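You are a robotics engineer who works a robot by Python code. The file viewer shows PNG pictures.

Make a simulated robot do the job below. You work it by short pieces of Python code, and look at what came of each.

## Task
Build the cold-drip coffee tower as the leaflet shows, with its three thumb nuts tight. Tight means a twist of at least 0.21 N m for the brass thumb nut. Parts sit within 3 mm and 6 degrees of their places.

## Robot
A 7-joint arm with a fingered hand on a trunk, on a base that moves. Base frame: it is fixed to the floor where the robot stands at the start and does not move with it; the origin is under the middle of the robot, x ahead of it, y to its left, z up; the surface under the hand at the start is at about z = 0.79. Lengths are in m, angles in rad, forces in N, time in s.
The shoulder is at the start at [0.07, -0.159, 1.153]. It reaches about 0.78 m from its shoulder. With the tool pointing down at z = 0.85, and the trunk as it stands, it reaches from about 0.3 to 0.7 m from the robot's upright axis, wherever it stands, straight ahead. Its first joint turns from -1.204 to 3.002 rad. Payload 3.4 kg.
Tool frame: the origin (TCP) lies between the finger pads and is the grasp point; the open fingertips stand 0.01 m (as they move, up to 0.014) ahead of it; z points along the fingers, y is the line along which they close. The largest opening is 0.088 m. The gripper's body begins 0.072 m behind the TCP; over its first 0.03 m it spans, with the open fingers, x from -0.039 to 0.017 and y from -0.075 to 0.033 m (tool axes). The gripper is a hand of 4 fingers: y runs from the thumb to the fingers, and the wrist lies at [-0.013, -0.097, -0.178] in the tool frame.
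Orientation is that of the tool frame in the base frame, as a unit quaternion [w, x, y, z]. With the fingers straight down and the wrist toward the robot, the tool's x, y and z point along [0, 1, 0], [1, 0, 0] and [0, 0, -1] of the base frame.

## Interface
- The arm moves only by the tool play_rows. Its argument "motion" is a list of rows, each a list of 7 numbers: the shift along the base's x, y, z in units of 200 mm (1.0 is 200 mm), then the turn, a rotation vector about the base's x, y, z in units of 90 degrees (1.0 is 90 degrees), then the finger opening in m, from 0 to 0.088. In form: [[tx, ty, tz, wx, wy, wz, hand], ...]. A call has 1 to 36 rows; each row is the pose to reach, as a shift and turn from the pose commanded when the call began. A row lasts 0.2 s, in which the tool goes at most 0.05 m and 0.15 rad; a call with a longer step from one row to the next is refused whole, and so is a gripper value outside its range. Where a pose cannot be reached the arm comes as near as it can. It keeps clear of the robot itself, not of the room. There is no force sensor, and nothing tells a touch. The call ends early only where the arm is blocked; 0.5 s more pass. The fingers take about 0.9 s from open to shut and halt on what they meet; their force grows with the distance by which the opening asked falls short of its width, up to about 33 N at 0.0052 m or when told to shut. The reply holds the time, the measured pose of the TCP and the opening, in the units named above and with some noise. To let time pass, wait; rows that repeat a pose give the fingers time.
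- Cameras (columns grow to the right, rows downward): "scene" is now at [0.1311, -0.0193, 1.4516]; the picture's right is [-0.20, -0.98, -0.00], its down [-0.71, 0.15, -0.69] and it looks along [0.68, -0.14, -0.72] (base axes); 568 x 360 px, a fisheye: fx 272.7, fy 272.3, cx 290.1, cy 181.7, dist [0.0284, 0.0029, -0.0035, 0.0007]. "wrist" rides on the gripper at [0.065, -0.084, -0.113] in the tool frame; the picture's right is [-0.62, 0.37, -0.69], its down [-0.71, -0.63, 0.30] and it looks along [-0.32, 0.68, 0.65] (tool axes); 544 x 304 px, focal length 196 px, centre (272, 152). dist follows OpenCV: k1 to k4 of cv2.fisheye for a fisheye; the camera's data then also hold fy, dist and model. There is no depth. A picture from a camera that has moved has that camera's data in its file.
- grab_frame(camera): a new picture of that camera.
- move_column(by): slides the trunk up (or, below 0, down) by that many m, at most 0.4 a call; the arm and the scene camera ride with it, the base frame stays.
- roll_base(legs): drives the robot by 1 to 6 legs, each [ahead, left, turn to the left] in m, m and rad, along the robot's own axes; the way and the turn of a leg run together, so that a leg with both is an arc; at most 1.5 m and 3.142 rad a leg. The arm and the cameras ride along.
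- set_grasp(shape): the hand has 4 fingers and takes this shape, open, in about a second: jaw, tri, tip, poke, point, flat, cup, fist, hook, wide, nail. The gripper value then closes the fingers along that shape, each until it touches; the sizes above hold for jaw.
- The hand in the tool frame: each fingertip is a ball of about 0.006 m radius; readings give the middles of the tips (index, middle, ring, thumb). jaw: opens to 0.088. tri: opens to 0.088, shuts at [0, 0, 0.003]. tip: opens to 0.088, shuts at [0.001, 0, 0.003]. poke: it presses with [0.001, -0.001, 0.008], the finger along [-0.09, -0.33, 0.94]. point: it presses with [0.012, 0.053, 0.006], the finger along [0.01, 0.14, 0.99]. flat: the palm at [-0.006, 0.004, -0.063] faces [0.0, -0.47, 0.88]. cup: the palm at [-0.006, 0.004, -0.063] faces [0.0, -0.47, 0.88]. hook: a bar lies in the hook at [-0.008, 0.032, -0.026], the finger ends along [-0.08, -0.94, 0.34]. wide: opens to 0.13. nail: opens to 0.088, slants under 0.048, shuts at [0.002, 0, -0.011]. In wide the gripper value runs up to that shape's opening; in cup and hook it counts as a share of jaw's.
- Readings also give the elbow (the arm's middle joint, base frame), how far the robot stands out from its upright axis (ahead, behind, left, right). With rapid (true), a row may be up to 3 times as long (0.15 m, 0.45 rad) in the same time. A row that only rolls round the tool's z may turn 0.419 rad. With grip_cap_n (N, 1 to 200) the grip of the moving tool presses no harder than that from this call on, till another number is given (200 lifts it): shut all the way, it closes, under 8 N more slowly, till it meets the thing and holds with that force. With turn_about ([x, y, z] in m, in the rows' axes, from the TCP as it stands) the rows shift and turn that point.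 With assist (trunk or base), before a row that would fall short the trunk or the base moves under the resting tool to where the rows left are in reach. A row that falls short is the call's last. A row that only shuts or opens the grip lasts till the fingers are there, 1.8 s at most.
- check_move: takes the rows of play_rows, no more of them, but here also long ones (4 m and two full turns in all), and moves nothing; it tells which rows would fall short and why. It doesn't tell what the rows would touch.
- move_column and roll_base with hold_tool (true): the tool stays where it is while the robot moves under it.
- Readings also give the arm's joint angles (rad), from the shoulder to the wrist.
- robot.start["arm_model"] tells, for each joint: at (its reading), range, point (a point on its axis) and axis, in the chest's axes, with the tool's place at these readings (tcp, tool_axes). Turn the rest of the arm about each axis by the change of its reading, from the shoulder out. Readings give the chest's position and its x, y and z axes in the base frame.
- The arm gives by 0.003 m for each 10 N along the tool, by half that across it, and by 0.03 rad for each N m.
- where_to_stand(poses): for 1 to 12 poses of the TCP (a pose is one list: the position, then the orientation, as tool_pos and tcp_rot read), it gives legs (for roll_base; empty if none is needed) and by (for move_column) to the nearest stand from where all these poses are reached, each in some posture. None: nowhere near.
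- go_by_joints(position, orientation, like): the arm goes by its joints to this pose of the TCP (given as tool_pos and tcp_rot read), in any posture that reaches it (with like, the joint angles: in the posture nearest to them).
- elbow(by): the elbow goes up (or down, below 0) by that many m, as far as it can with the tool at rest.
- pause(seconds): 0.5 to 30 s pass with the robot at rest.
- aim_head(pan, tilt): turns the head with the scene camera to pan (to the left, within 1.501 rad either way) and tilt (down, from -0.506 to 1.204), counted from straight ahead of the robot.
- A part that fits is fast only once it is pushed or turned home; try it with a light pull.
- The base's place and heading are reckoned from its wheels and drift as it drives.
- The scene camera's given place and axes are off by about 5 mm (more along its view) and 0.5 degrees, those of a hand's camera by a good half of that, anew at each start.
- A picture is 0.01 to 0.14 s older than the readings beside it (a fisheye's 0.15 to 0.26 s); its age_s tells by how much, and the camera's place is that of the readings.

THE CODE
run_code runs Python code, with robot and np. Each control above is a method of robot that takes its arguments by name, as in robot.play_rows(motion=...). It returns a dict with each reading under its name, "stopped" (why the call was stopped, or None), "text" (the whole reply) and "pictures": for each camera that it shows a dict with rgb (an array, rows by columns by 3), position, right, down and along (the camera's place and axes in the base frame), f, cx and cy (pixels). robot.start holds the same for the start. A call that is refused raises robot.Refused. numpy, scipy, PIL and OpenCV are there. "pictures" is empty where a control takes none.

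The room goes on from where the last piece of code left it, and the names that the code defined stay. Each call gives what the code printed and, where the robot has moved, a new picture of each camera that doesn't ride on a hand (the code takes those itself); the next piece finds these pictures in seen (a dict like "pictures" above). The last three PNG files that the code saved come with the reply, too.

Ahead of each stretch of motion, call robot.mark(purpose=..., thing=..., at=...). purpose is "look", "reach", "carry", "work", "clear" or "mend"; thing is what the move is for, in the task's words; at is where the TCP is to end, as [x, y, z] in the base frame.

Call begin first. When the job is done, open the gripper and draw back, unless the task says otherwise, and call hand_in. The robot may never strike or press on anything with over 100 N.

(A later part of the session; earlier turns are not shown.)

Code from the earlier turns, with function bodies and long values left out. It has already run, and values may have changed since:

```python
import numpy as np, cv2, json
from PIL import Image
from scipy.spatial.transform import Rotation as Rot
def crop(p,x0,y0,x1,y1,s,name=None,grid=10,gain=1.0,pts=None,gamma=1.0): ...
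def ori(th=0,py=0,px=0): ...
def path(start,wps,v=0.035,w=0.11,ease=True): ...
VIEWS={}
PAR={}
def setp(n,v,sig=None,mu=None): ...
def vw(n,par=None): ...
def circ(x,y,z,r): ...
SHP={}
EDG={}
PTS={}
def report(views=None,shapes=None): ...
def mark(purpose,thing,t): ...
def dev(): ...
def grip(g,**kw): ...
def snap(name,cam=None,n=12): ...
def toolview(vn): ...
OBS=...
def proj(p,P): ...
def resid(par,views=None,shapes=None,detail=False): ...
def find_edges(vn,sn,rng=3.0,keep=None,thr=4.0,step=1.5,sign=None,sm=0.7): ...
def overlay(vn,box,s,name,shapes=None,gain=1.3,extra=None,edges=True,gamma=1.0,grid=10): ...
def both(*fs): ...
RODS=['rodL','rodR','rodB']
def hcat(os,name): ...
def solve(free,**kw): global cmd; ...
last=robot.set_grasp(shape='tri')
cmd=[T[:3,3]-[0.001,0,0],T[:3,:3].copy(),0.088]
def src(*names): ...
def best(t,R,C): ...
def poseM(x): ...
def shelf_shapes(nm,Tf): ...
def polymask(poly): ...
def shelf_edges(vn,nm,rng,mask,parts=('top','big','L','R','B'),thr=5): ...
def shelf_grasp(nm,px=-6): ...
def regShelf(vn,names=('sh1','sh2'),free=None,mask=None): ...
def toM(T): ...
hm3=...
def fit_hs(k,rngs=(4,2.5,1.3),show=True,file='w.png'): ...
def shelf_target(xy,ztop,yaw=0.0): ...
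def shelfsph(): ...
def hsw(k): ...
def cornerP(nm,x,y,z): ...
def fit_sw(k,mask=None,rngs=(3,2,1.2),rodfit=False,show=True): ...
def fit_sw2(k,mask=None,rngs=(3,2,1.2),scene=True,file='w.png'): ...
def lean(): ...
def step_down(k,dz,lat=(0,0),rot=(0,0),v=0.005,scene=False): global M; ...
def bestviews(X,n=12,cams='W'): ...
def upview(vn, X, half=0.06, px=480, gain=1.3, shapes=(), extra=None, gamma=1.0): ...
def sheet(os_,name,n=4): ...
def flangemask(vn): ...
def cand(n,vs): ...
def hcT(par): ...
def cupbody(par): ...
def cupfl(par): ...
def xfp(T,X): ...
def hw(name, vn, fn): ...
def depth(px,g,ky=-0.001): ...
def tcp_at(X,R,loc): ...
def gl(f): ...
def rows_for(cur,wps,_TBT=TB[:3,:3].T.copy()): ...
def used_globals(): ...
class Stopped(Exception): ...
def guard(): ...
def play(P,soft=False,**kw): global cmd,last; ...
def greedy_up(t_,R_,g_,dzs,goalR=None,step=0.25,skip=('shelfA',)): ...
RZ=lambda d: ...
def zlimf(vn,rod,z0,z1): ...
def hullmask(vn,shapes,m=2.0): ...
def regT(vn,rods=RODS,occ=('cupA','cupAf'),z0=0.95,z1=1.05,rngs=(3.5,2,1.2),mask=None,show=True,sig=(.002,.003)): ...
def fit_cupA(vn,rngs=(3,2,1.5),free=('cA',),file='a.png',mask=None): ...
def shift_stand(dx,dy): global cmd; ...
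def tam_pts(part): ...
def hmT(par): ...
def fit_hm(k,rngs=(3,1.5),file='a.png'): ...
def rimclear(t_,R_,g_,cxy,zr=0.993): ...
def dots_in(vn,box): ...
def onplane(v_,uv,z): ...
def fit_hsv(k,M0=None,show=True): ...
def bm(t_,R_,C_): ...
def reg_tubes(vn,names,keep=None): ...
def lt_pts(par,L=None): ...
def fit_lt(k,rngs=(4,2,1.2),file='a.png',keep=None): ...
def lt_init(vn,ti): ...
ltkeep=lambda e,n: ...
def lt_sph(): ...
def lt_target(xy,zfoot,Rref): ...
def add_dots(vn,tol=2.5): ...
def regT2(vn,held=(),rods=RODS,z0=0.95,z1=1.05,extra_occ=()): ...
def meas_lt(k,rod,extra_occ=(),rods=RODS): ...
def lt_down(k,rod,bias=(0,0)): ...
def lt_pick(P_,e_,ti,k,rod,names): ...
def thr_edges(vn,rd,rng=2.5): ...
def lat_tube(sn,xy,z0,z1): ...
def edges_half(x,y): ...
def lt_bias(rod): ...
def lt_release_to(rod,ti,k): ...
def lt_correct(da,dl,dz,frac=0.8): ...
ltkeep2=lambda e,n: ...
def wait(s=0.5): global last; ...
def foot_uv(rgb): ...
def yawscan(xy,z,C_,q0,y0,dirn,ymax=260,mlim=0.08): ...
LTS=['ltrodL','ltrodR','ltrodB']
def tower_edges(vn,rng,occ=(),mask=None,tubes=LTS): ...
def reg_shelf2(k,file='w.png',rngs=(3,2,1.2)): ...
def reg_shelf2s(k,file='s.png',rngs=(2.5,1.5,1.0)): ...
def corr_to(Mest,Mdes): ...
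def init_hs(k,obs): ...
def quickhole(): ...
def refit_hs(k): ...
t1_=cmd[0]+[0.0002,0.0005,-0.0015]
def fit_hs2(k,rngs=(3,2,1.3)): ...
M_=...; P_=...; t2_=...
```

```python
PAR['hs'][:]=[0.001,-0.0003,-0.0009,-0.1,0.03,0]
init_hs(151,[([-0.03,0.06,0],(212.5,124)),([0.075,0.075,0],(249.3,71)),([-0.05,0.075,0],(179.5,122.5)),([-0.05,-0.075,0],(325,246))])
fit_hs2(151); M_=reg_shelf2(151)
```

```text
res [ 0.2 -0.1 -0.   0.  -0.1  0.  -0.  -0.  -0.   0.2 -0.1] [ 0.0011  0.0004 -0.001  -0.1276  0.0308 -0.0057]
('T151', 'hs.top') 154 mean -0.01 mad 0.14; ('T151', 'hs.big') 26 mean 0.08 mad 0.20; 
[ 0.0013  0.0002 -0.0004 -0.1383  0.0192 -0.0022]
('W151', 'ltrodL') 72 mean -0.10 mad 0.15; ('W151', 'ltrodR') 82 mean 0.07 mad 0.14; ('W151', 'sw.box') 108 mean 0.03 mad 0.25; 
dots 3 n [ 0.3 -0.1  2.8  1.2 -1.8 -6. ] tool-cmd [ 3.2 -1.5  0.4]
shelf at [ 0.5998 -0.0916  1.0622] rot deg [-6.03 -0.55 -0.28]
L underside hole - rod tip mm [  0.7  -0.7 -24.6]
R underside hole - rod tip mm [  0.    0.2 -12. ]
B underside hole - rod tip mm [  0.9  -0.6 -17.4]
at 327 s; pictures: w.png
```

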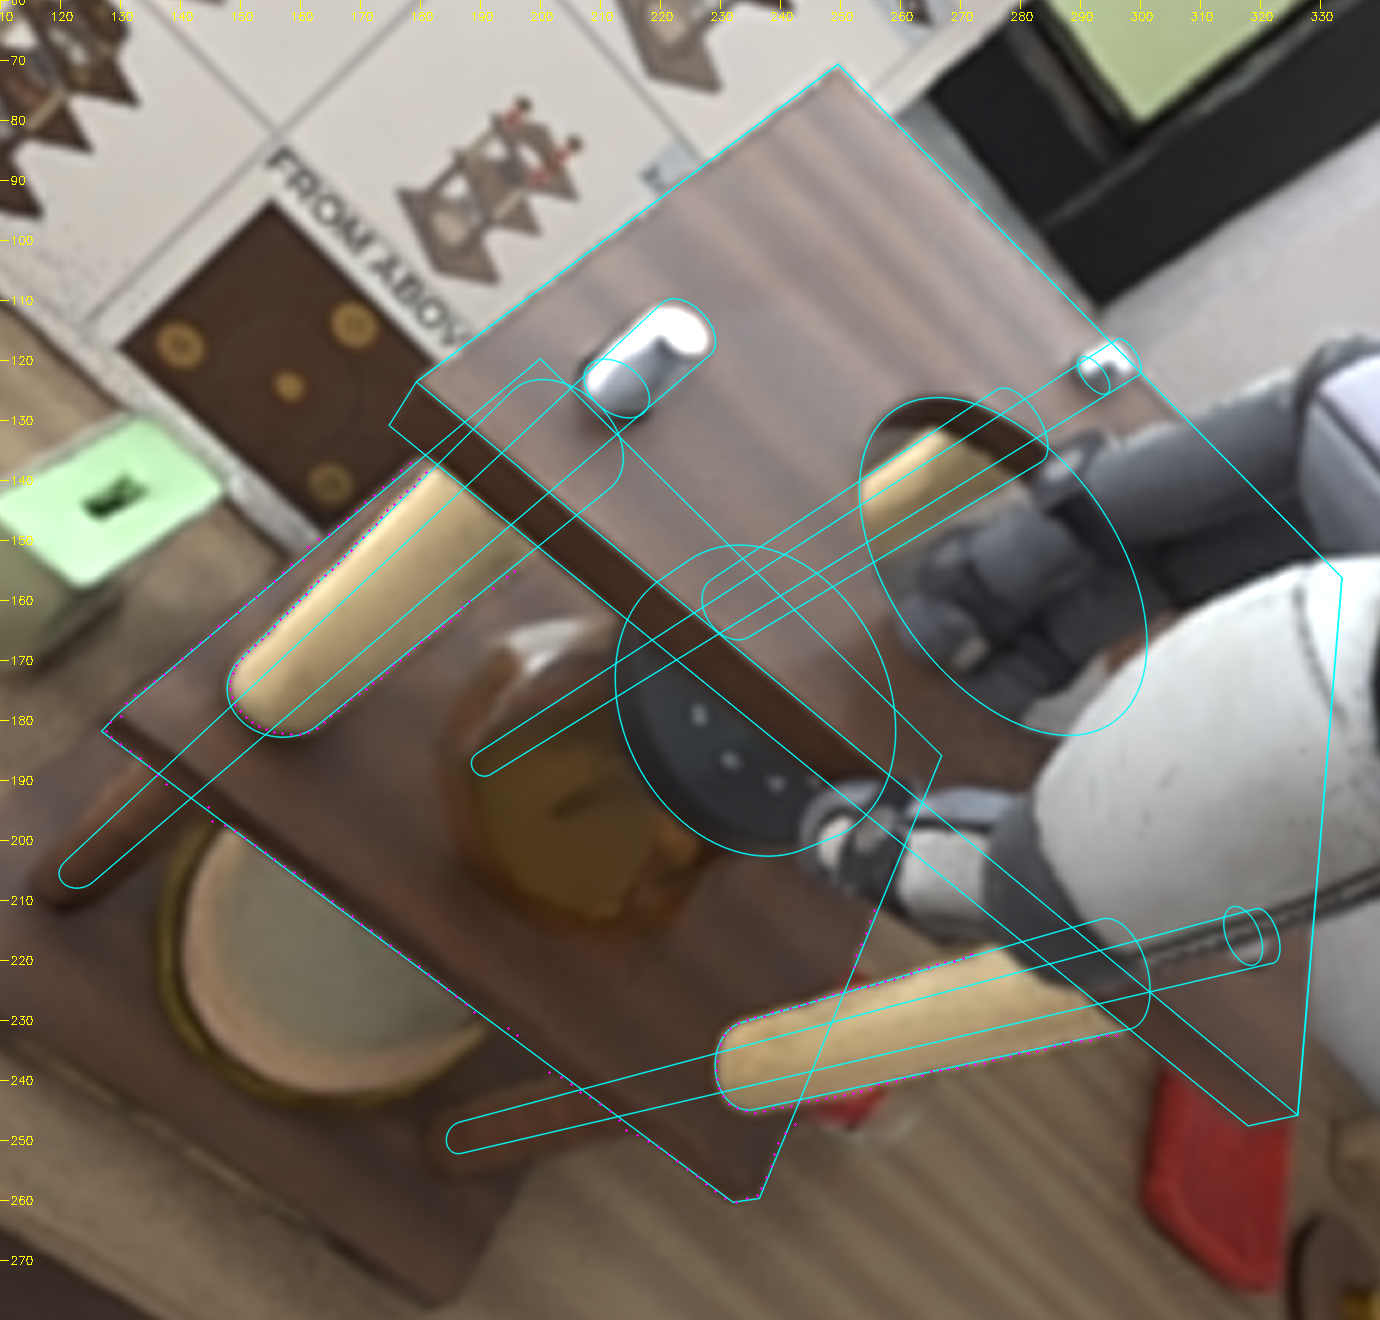

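```python
t2_=cmd[0]+[-0.0003,-0.0004,0.0045]; R_=Rot.from_rotvec(np.radians([2.5,0,0])).as_matrix()@cmd[1]; mark('mend','second shelf',t2_)
P_=path(cmd,[(t2_,R_,0.0)],0.003,0.02); P_+=[P_[-1]]
play(P_); dev(); print(last['fingertips'],lean())
snap('W152'); snap('S152'); toolview('W152')
import io,contextlib
def refit2(k,rolls=(0,0.04,0.08,-0.04),quiet=True):
    best_=None; p0=PAR['hs'].copy()
    for d_ in rolls:
        PAR['hs'][:]=p0+[0,0,0,d_,0,0]
        with contextlib.redirect_stdout(io.StringIO()): fit_hs2(k,rngs=(4,3,2,1.3))
        r_=np.concatenate(list(resid(PAR,['T%d'%k],None).values())); sc=np.sum(np.abs(r_)<1.0)
        if best_ is None or sc>best_[0]+3: best_=(sc,PAR['hs'].copy())
    PAR['hs'][:]=best_[1]; fit_hs2(k,rngs=(1.5,1.3)); print(best_[0])
refit2(152); M_=reg_shelf2(152)
```

```text
t 328.8 pos [ 0.5561 -0.0912  1.0643] err mm [ 0.8 -1.4  1.1] mrad [4. 1. 3.] open 0.014 stopped None
  actual [ 0.556  -0.0906  1.0639] dev mm [ 0.7 -0.7  0.7] mrad [ 3.4 -0.3  2.9]
[[0.0069, 0.0133, 0.0027], [-0.0067, 0.0136, 0.0031], [-0.0219, -0.0037, -0.0557], [0.0002, -0.0142, 0.0017]] [ 0.1 -1.9]
('T152', 'hs.top') 143 mean -0.03 mad 0.14; ('T152', 'hs.big') 24 mean -0.06 mad 0.19; 
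[ 0.0023 -0.0001 -0.0014 -0.0586  0.0262 -0.008 ]
158
('W152', 'ltrodL') 78 mean 0.06 mad 0.19; ('W152', 'ltrodR') 77 mean 0.15 mad 0.19; ('W152', 'sw.box') 98 mean -0.11 mad 0.29; 
dots 6 n [ 1.2  0.7  2.1  4.8 -3.7 -2.3] tool-cmd [ 2.6 -1.7 -0.2]
shelf at [ 0.5998 -0.0926  1.0651] rot deg [ 1.54 -0.2  -0.44]
L underside hole - rod tip mm [  0.8  -0.1 -13.5]
R underside hole - rod tip mm [ -0.1   0.2 -16.8]
B underside hole - rod tip mm [  0.9  -0.6 -14.9]
at 329 s; pictures: scene, w.png
```

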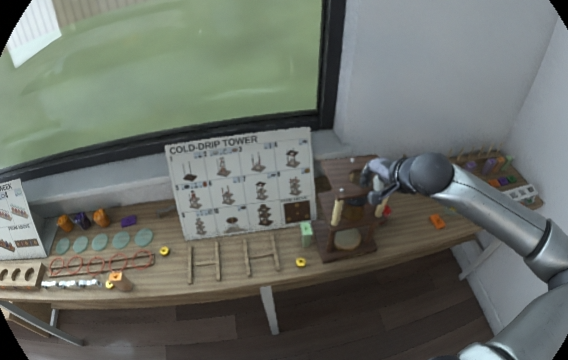

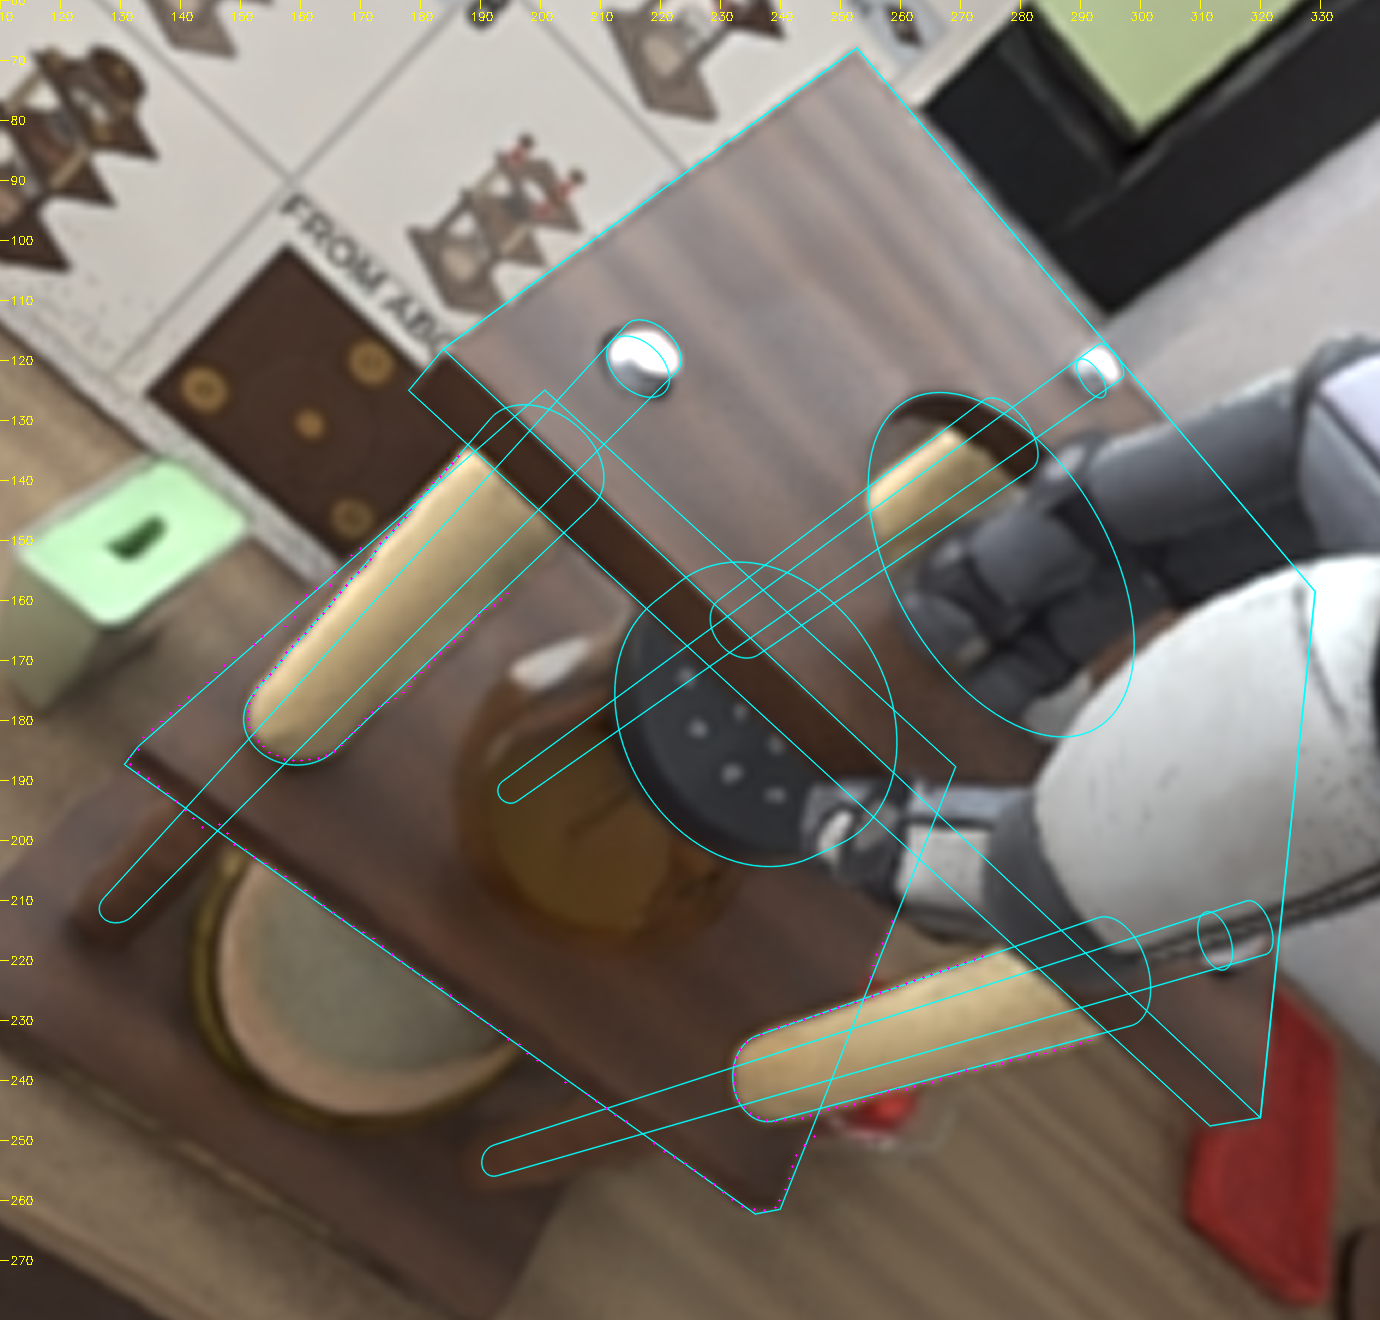

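```python
t2_=cmd[0]+[-0.0003,0.0,-0.011]; R_=Rot.from_rotvec(np.radians([-0.8,0,0.3])).as_matrix()@cmd[1]; mark('carry','second shelf',t2_)
P_=path(cmd,[(t2_,R_,0.0)],0.003,0.02); P_+=[P_[-1]]
play(P_); dev(); print(last['fingertips'],lean())
snap('W153'); snap('S153'); toolview('W153'); refit2(153,rolls=(0,0.04,0.08,-0.04,-0.08)); M_=reg_shelf2(153)
```

```text
t 330.0 pos [ 0.5556 -0.0911  1.0535] err mm [ 0.6 -1.2  1.3] mrad [ 1.  1. -6.] open 0.014 stopped None
  actual [ 0.5565 -0.0908  1.0528] dev mm [ 1.5 -1.   0.6] mrad [ 2.1  3.4 -3.9]
[[0.0069, 0.0133, 0.0027], [-0.0067, 0.0129, 0.004], [-0.0219, -0.0037, -0.0557], [0.0002, -0.0142, 0.0017]] [ 0.2 -1.8]
('T153', 'hs.top') 147 mean -0.04 mad 0.21; ('T153', 'hs.big') 23 mean 0.12 mad 0.17; 
[ 0.0021 -0.     -0.0017 -0.0471  0.0417 -0.0053]
160
('W153', 'ltrodL') 74 mean 0.01 mad 0.26; ('W153', 'ltrodR') 72 mean 0.15 mad 0.15; ('W153', 'sw.box') 99 mean 0.08 mad 0.29; 
dots 2 n [-0.3  0.3  2.   4.3 -1.3 -4.2] tool-cmd [ 3.1 -1.2 -0.8]
shelf at [ 0.5999 -0.0919  1.0532] rot deg [ 1.15  0.84 -0.35]
L underside hole - rod tip mm [  0.7   0.5 -25.4]
R underside hole - rod tip mm [ -0.1   0.8 -27.8]
B underside hole - rod tip mm [  0.8   0.1 -27.9]
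at 330 s; pictures: scene, w.png
```

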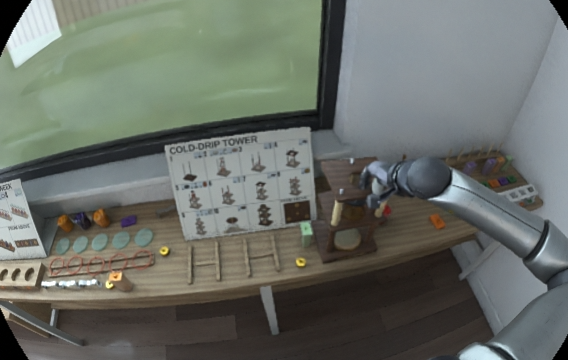

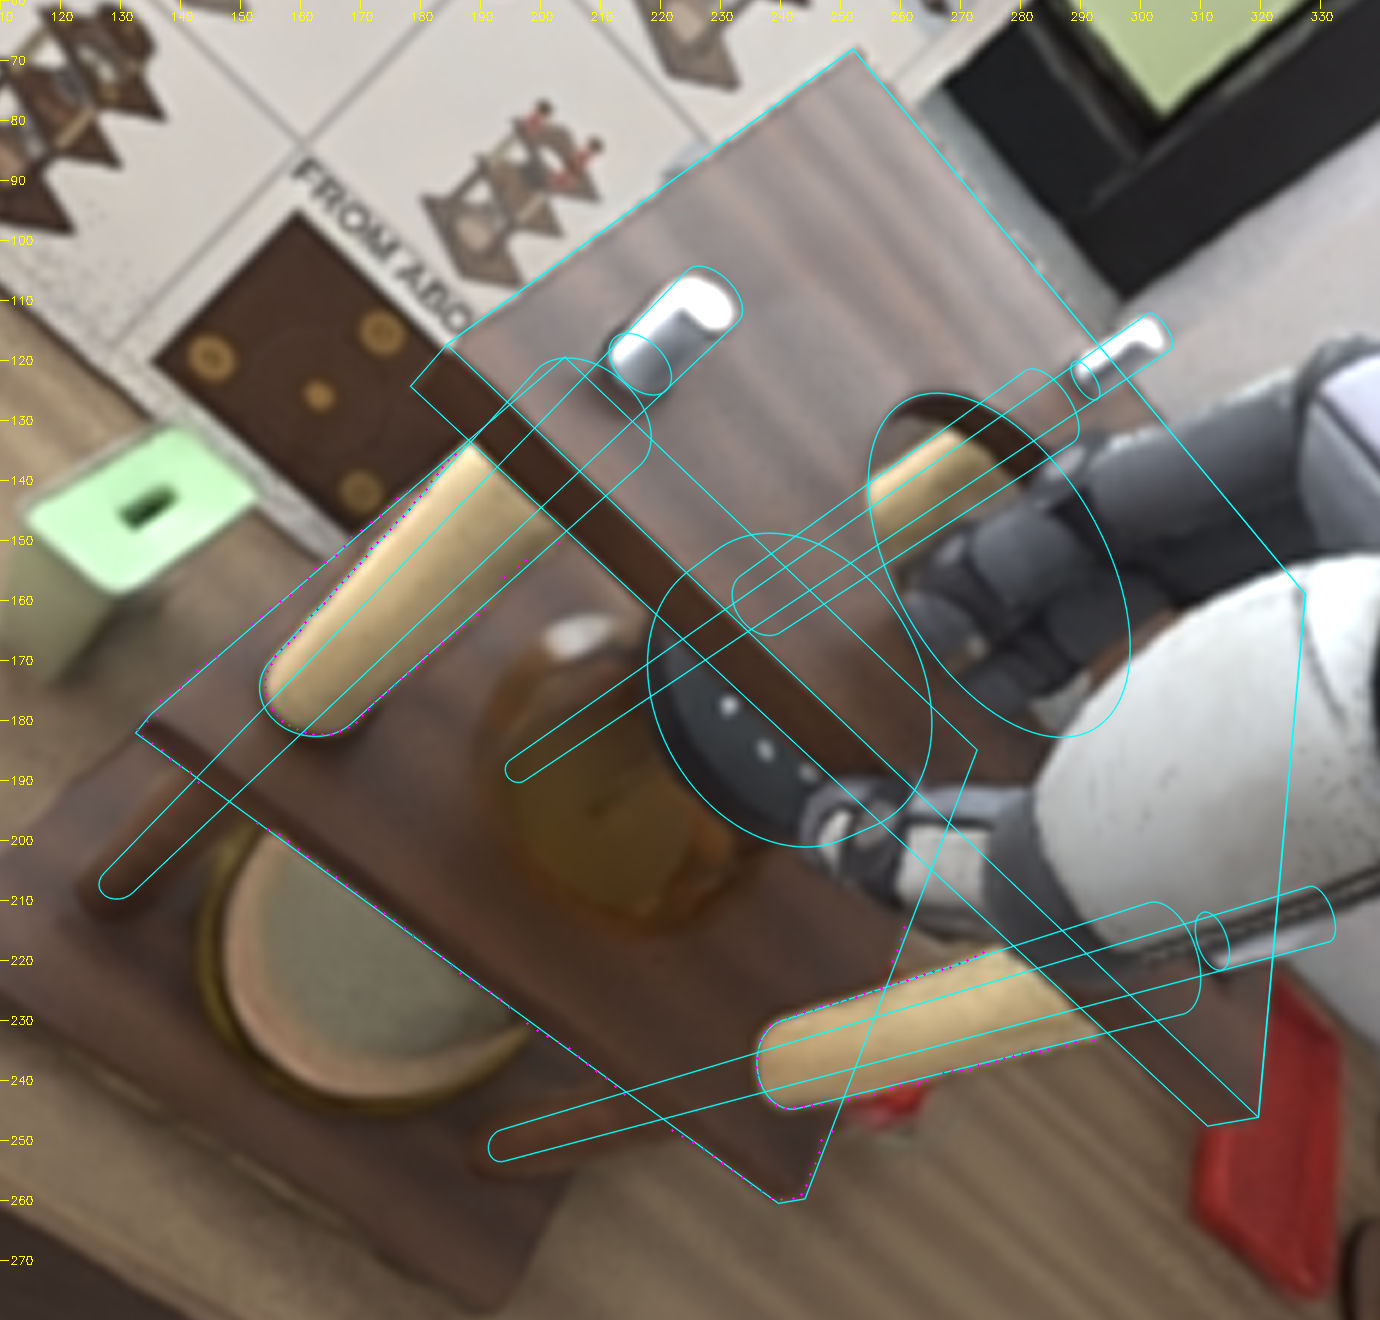

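```python
t2_=cmd[0]+[0,0,0.035]; mark('clear','second shelf',t2_)
grip(0.034)
P_=path(cmd,[(t2_,ori(-2,0,-3),0.04)],0.015,0.05); P_+=[P_[-1]]
play(P_); dev(); print(last['fingertips'],lean())
snap('W154'); snap('S154')
setp('s2',[0.5992,-0.0922,1.052,0,0,0],[.002,.002,.004,.03,.03,.02]); S2=shelf_shapes('s2',lambda par:poseM(par['s2']))
vn_='W154'; setp('n_'+vn_,[0.001,0,0.002,0.003,-0.002,-0.003],[.002]*3+[.002]*3,mu=[0]*6)
for rng in (3,2,1.2):
    m_=both(hm3,hullmask(vn_,['s2.box'],2)); tower_edges(vn_,rng,occ=['s2.box'],mask=m_)
    for q in list(PTS):
        if q[0]==vn_ and q[1].startswith('dotA') and not m_(np.array([PTS[q][0]]),None)[0]: PTS.pop(q)
    shelf_edges(vn_,'s2',rng,both(hm3,hullmask(vn_,['up'+r_ for r_ in RODS],2)),parts=('top','big'))
    solve(['n_'+vn_,'s2'],views=[vn_],show=rng<2)
report(views=[vn_]); overlay(vn_,(110,60,340,280),6,'w.png',shapes=LTS+RODS+['sw.box']+S2,gain=1.3);
Image.fromarray(VIEWS[vn_]['rgb'].astype(np.uint8)).resize((1632,912),Image.BICUBIC).save('a.png')
```

```text
t 331.4 pos [ 0.5555 -0.0894  1.0538] err mm [0.5 0.4 1.6] mrad [ 0.  1. -3.] open 0.0327 stopped None
t 332.7 pos [ 0.5529 -0.0887  1.0895] err mm [-2.1  1.1  2.3] mrad [ 4. -4.  4.] open 0.0386 stopped None
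  actual [ 0.5537 -0.0893  1.0888] dev mm [-1.3  0.5  1.5] mrad [ 4.8 -3.   4.2]
[[0.0068, 0.025, 0.0037], [-0.007, 0.0254, 0.003], [-0.0216, -0.0065, -0.0457], [-0.0005, -0.0262, 0.0031]] [-0.3 -1.6]
s2 [ 0.6    -0.0918  1.0513 -0.0028  0.0017 -0.0041] sd [0.4 0.2 0.6 6.5 4.6 3.7]
cost 87 n 362
('W154', 'ltrodL') 50 mean -0.02 mad 0.18; ('W154', 'ltrodR') 46 mean 0.17 mad 0.17; ('W154', 'sw.box') 79 mean -0.07 mad 0.25; ('W154', 's2.top') 145 mean 0.04 mad 0.17; ('W154', 's2.big') 30 mean -0.02 mad 0.11;
at 333 s; pictures: scene, w.png, a.png
```

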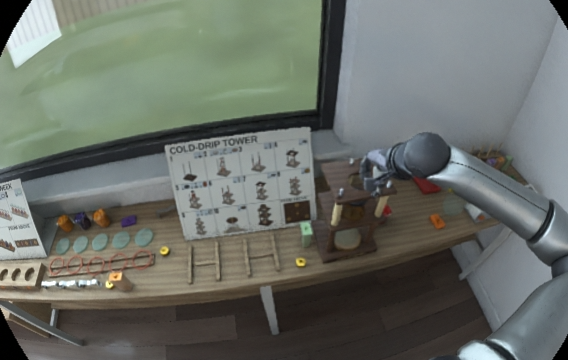

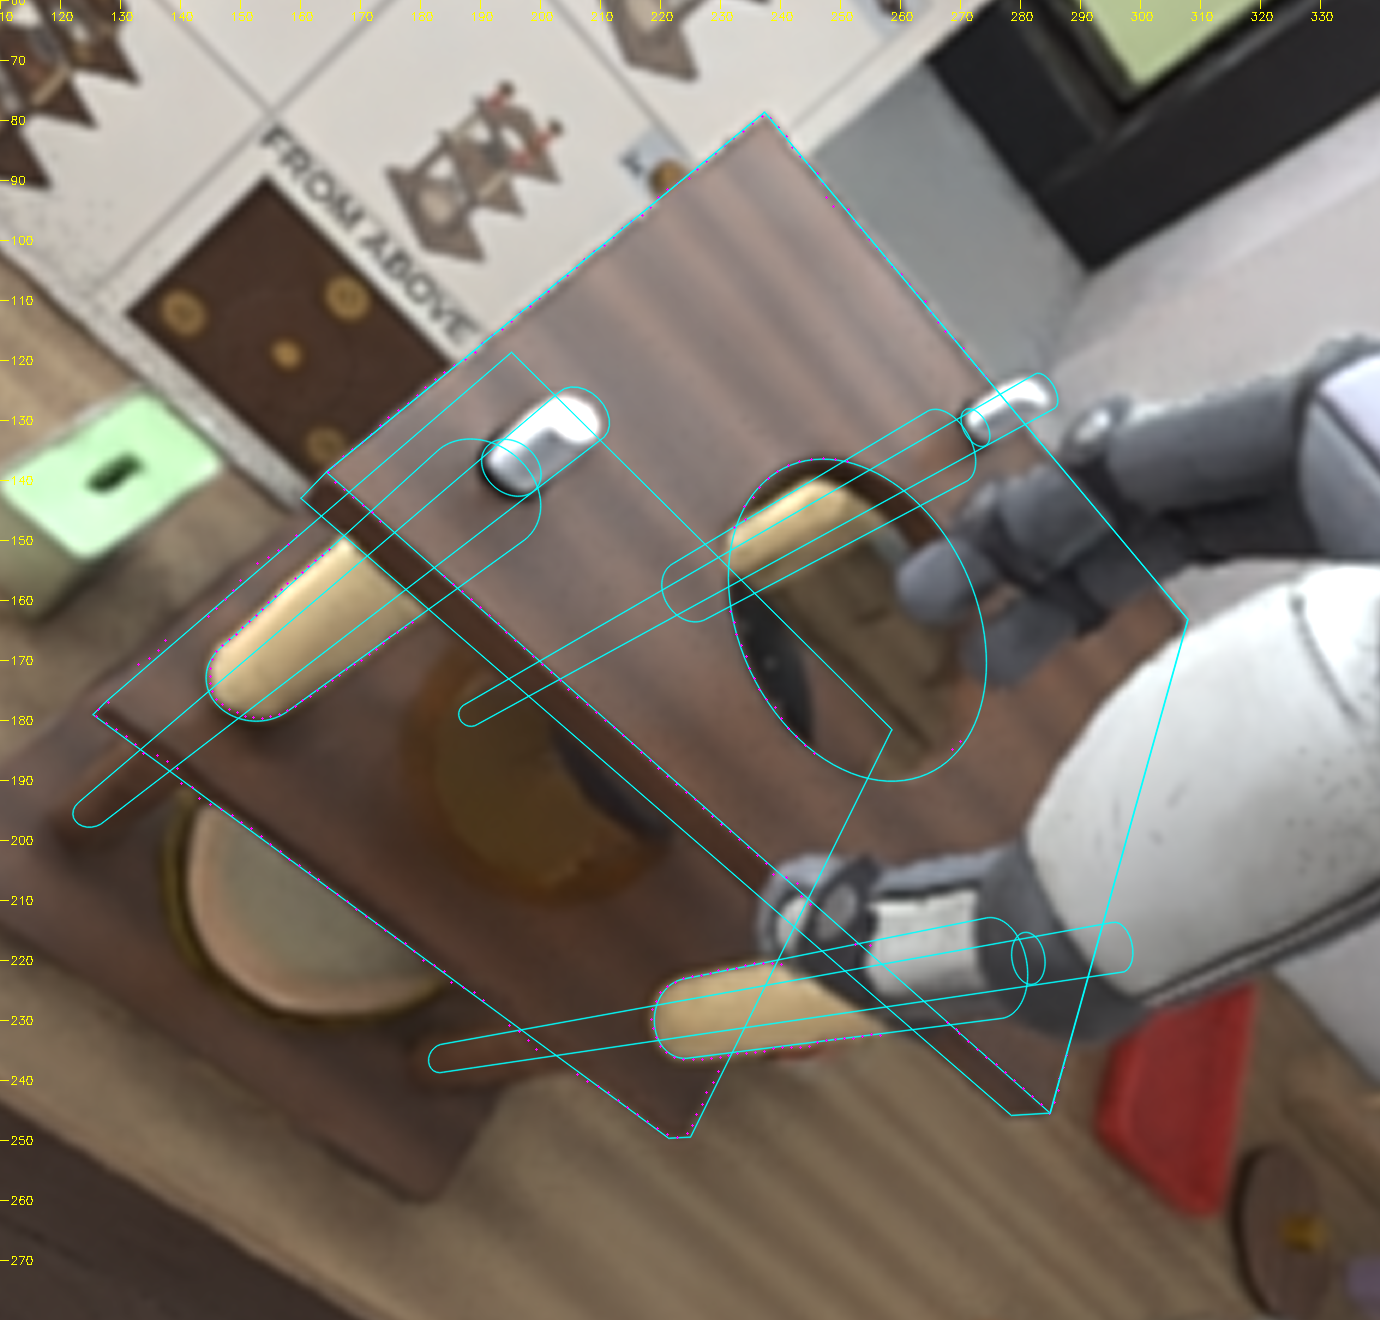

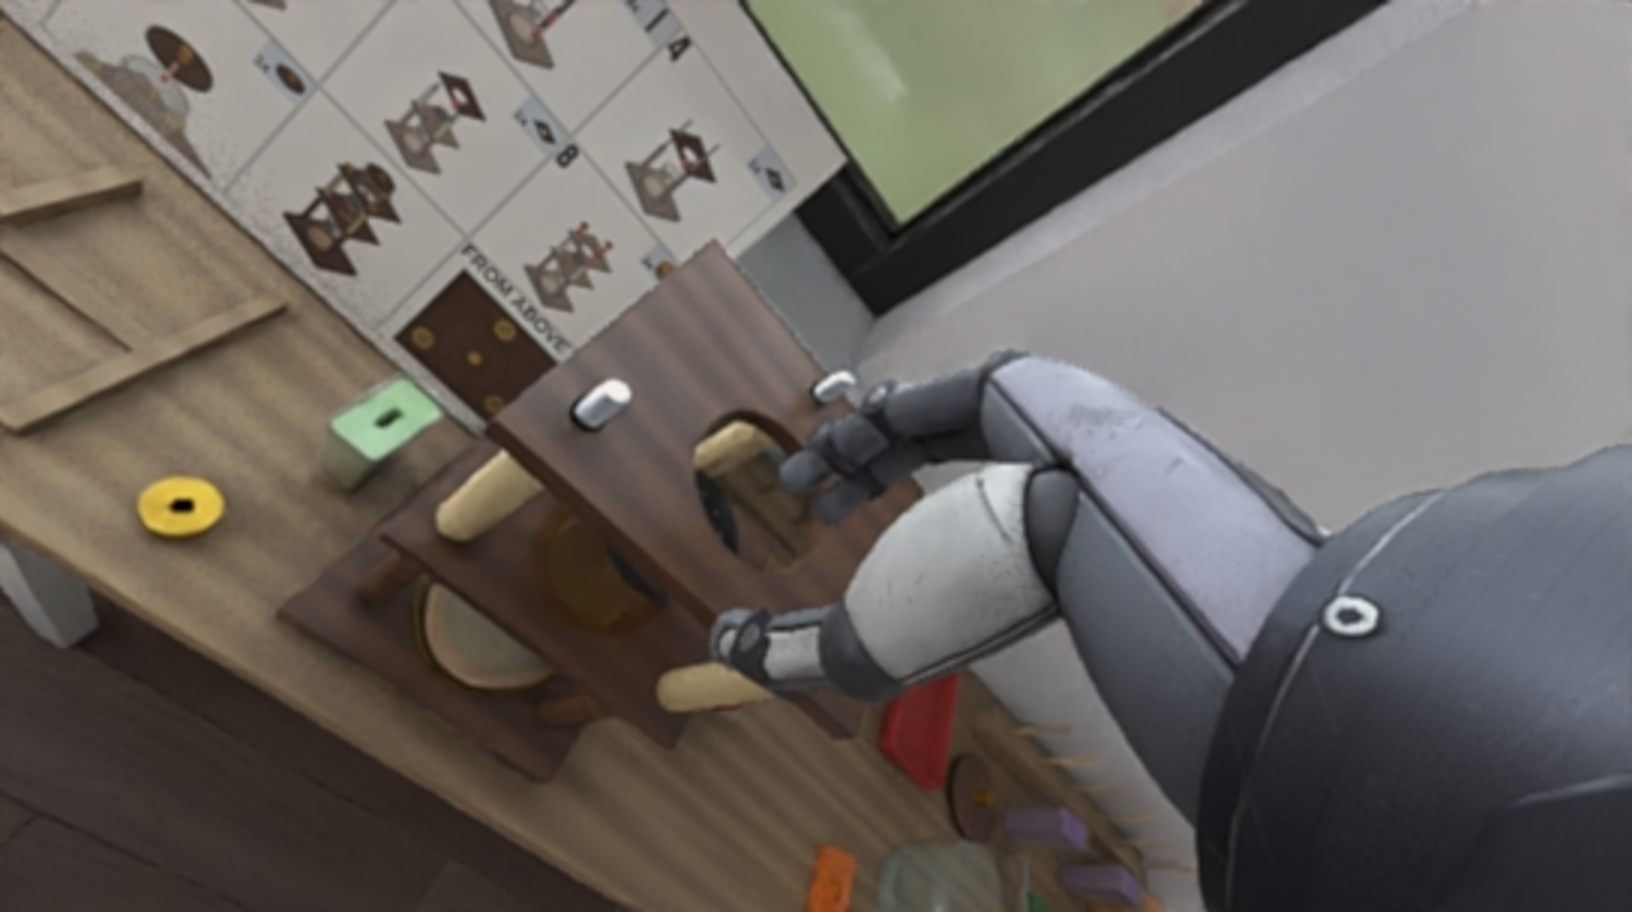

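```python
OBS['shelfB']=(0.549,0.674,-0.1675,-0.017,1.043,1.052)
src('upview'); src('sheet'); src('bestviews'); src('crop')
ims_=[]
for vn_,X_ in (('W154',[0.5539,0.0555,0.797]),('W148',[0.5539,0.0555,0.797]),('W137',[0.662,0.4586,0.797]),('W138',[0.662,0.4586,0.797])):
    u=proj(vw(vn_),np.array(X_)).astype(int); ims_.append(crop(vw(vn_),u[0]-24,u[1]-20,u[0]+24,u[1]+20,10,gain=1.0,grid=10))
hcat(ims_,'a.png')
print(bestviews(np.array([0.5539,0.0555,0.797])))
```

```text
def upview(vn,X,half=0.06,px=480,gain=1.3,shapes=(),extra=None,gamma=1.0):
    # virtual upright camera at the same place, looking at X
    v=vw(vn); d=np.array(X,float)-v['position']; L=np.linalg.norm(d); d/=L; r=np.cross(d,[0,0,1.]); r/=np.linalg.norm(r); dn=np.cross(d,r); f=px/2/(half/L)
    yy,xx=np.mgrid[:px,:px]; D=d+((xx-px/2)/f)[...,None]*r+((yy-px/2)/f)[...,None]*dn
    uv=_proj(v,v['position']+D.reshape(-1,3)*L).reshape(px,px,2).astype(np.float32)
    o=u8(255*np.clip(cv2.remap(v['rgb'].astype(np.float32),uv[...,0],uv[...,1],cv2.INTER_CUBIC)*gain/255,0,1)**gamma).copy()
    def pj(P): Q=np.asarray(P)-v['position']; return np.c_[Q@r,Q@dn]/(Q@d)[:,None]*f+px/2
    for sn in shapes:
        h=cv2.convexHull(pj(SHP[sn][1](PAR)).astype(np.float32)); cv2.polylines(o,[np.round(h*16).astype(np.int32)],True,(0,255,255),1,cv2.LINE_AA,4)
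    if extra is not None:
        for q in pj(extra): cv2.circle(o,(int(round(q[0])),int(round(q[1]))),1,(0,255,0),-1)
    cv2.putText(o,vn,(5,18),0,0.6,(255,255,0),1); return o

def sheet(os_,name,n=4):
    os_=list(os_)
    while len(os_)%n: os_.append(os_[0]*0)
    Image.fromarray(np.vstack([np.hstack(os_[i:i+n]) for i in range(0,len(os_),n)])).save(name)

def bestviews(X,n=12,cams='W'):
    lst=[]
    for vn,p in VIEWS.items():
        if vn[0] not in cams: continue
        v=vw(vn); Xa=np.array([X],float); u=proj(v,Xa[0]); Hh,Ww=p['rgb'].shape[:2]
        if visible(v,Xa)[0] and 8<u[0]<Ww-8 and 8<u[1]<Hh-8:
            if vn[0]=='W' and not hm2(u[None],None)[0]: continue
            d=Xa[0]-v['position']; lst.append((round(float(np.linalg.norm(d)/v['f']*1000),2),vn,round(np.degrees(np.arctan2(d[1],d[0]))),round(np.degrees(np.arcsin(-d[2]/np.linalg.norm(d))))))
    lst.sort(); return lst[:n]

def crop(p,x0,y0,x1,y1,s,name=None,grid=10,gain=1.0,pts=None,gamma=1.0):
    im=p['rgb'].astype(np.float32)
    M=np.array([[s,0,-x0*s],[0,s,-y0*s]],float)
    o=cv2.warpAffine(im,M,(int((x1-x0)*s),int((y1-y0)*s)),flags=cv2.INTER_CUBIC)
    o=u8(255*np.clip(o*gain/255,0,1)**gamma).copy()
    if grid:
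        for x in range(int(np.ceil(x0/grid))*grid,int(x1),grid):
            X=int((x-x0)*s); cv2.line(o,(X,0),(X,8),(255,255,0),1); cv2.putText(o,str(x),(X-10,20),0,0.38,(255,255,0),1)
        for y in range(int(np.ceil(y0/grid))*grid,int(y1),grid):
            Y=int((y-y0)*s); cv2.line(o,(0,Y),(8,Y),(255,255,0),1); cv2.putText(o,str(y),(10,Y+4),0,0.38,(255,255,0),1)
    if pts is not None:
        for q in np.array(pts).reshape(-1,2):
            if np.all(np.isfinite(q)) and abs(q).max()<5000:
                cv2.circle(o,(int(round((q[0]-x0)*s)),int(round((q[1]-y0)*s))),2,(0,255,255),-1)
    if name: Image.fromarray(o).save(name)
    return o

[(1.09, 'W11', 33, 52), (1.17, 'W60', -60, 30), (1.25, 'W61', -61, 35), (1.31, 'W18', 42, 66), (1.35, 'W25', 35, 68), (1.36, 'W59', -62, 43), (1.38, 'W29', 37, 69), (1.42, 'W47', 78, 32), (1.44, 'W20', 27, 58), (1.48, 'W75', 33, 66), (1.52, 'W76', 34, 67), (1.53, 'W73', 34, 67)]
at 333 s; pictures: a.png
```

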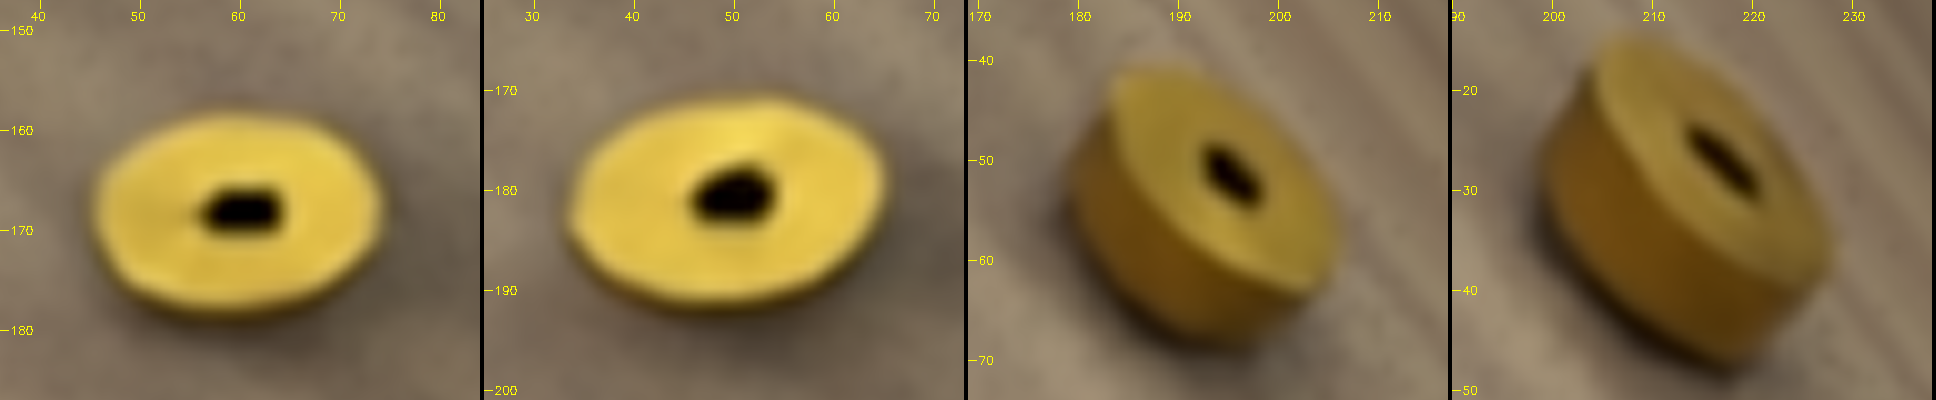

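```python
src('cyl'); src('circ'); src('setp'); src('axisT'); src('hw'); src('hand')
X_=np.array([0.5539,0.0555,0.797])
sheet([upview(v_,X_,0.025,400,gain=1.1) for v_ in ['W11','W60','W61','W18','W25','W59','W47','W20']],'a.png')
print(bestviews(np.array([0.662,0.4586,0.797]))); print(bestviews(np.array([0.565,0.62,0.797]),cams='WS',n=20)); print(PAR['nut1'])
```

```text
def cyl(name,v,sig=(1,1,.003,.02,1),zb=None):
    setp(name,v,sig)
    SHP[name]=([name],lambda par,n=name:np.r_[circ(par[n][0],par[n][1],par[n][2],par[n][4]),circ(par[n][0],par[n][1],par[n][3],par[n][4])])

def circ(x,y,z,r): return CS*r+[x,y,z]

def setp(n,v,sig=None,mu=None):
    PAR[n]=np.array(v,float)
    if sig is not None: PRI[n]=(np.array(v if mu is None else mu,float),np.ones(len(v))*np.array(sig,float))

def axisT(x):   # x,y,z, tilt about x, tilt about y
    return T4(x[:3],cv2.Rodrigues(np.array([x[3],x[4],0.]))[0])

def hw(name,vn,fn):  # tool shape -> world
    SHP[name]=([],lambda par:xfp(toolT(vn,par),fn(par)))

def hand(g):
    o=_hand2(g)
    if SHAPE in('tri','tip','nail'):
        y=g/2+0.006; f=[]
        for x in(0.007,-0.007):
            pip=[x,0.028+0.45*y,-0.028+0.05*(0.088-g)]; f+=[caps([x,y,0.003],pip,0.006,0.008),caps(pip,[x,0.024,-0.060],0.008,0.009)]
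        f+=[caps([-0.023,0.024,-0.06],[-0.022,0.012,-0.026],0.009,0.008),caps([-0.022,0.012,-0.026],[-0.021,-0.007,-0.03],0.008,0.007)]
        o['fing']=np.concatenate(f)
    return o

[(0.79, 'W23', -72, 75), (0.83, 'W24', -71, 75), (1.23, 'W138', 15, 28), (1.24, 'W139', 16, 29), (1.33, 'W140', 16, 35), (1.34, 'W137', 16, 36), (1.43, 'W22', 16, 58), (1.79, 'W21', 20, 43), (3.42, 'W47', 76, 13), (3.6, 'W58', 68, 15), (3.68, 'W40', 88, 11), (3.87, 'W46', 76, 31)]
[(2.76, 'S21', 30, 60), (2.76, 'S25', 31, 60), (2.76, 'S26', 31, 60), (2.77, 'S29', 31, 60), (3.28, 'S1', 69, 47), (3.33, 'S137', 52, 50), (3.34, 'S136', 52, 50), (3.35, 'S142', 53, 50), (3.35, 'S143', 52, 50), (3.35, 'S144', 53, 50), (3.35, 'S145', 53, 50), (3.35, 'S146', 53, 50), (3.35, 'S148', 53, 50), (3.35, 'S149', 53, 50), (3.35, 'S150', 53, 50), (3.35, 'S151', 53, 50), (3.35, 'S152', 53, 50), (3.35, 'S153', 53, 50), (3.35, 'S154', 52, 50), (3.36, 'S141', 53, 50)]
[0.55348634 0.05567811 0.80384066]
at 333 s; pictures: a.png
```

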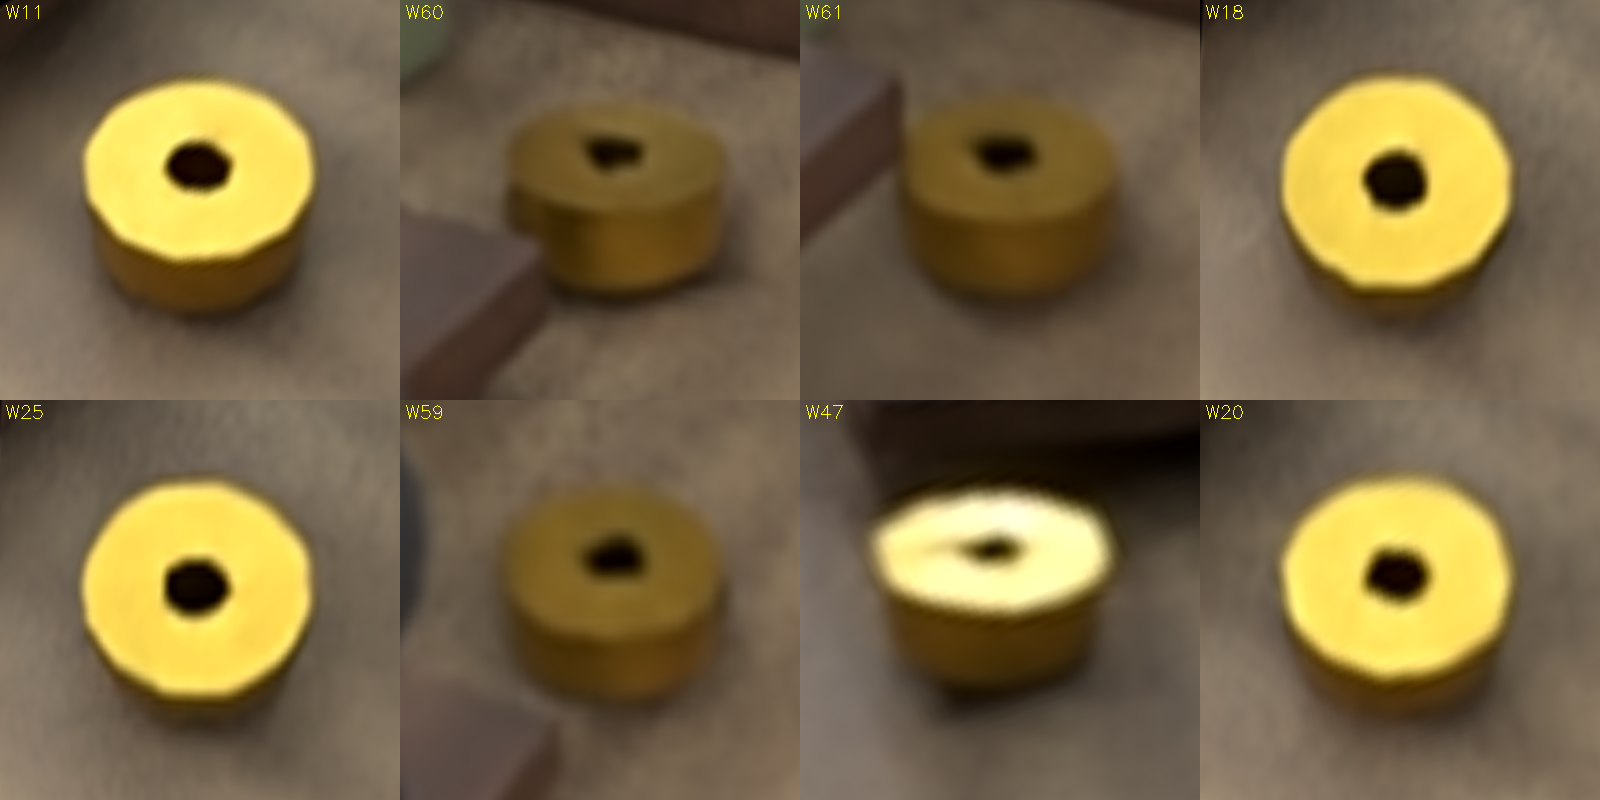

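```python
def nutshape(nm,xy):
    setp(nm,[xy[0],xy[1]],[.02,.02])
    SHP[nm]=([nm,'nutd'],lambda par:np.r_[circ(*par[nm],0.7902,par['nutd'][0]),circ(*par[nm],0.7902+par['nutd'][1],par['nutd'][0])])
    SHP[nm+'.t']=([nm,'nutd'],lambda par:circ(*par[nm],0.7902+par['nutd'][1],par['nutd'][0]))
    SHP[nm+'.h']=([nm,'nutd'],lambda par:circ(*par[nm],0.7902+par['nutd'][1],par['nutd'][2]))
setp('nutd',[0.014,0.013,0.004],[.003,.004,.002])
nutshape('N1',(0.5537,0.0556)); nutshape('N2',(0.662,0.4586))
V1=['W11','W61','W18','W25','W59','W47','W20','W154']; V2=['W23','W24','W138','W139','W140','W137','W22']
def nut_edges(vn,nm,rng,m_=None):
    find_edges(vn,nm+'.t',rng,sign=(-1,-1,0.8),thr=8,step=1.0,keep=m_)
    find_edges(vn,nm+'.h',min(rng,1.5),sign=(1,1,0),thr=10,step=1.0,sm=0.3,keep=m_)
    find_edges(vn,nm,rng,sign=(-1,-0.5,1.5),thr=5,step=1.0,keep=m_)
for rng in (3,2,1.2):
    for v_ in V1: nut_edges(v_,'N1',rng)
    for v_ in V2: nut_edges(v_,'N2',rng)
    solve(['N1','N2','nutd']+['n_'+v_ for v_ in V1+V2 if v_!='W154'],views=V1+V2,shapes=['N1','N1.t','N1.h','N2','N2.t','N2.h'],show=rng<2)
sheet([upview(v_,np.r_[PAR['N1'],0.797],0.025,400,gain=1.1,shapes=['N1','N1.t','N1.h']) for v_ in V1]+[upview(v_,np.r_[PAR['N2'],0.797],0.025,400,gain=1.1,shapes=['N2','N2.t','N2.h']) for v_ in V2],'a.png')
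print([(v_,(PAR['n_'+v_][:3]*1000).round(1)) for v_ in V1+V2])
```

```text
N1 [0.5534 0.0549] sd [0.1 0.1]
N2 [0.6625 0.4591] sd [0.2 0.2]
nutd [0.0137 0.0108 0.0039] sd [0.  0.1 0. ]
cost 753 n 3191
[('W11', array([-0.3,  1.2,  0.9])), ('W61', array([-1.4, -0.1, -0.1])), ('W18', array([-0. ,  1.1,  0.6])), ('W25', array([0.1, 0.6, 0.7])), ('W59', array([-1.1, -0.6,  0. ])), ('W47', array([-1.8, -0.4, -0.7])), ('W20', array([0.1, 0.8, 0.5])), ('W154', array([0.5, 0.4, 3.7])), ('W23', array([ 0.4, -0.7,  1.2])), ('W24', array([ 0.1, -1. ,  1.4])), ('W138', array([-0.6,  2.9, -1.9])), ('W139', array([-0.7,  1.1, -0. ])), ('W140', array([-0.9,  1.2, -0.2])), ('W137', array([ 0.1,  3.4, -5. ])), ('W22', array([-0.2,  0.4, -0.1]))]
at 333 s; pictures: a.png
```

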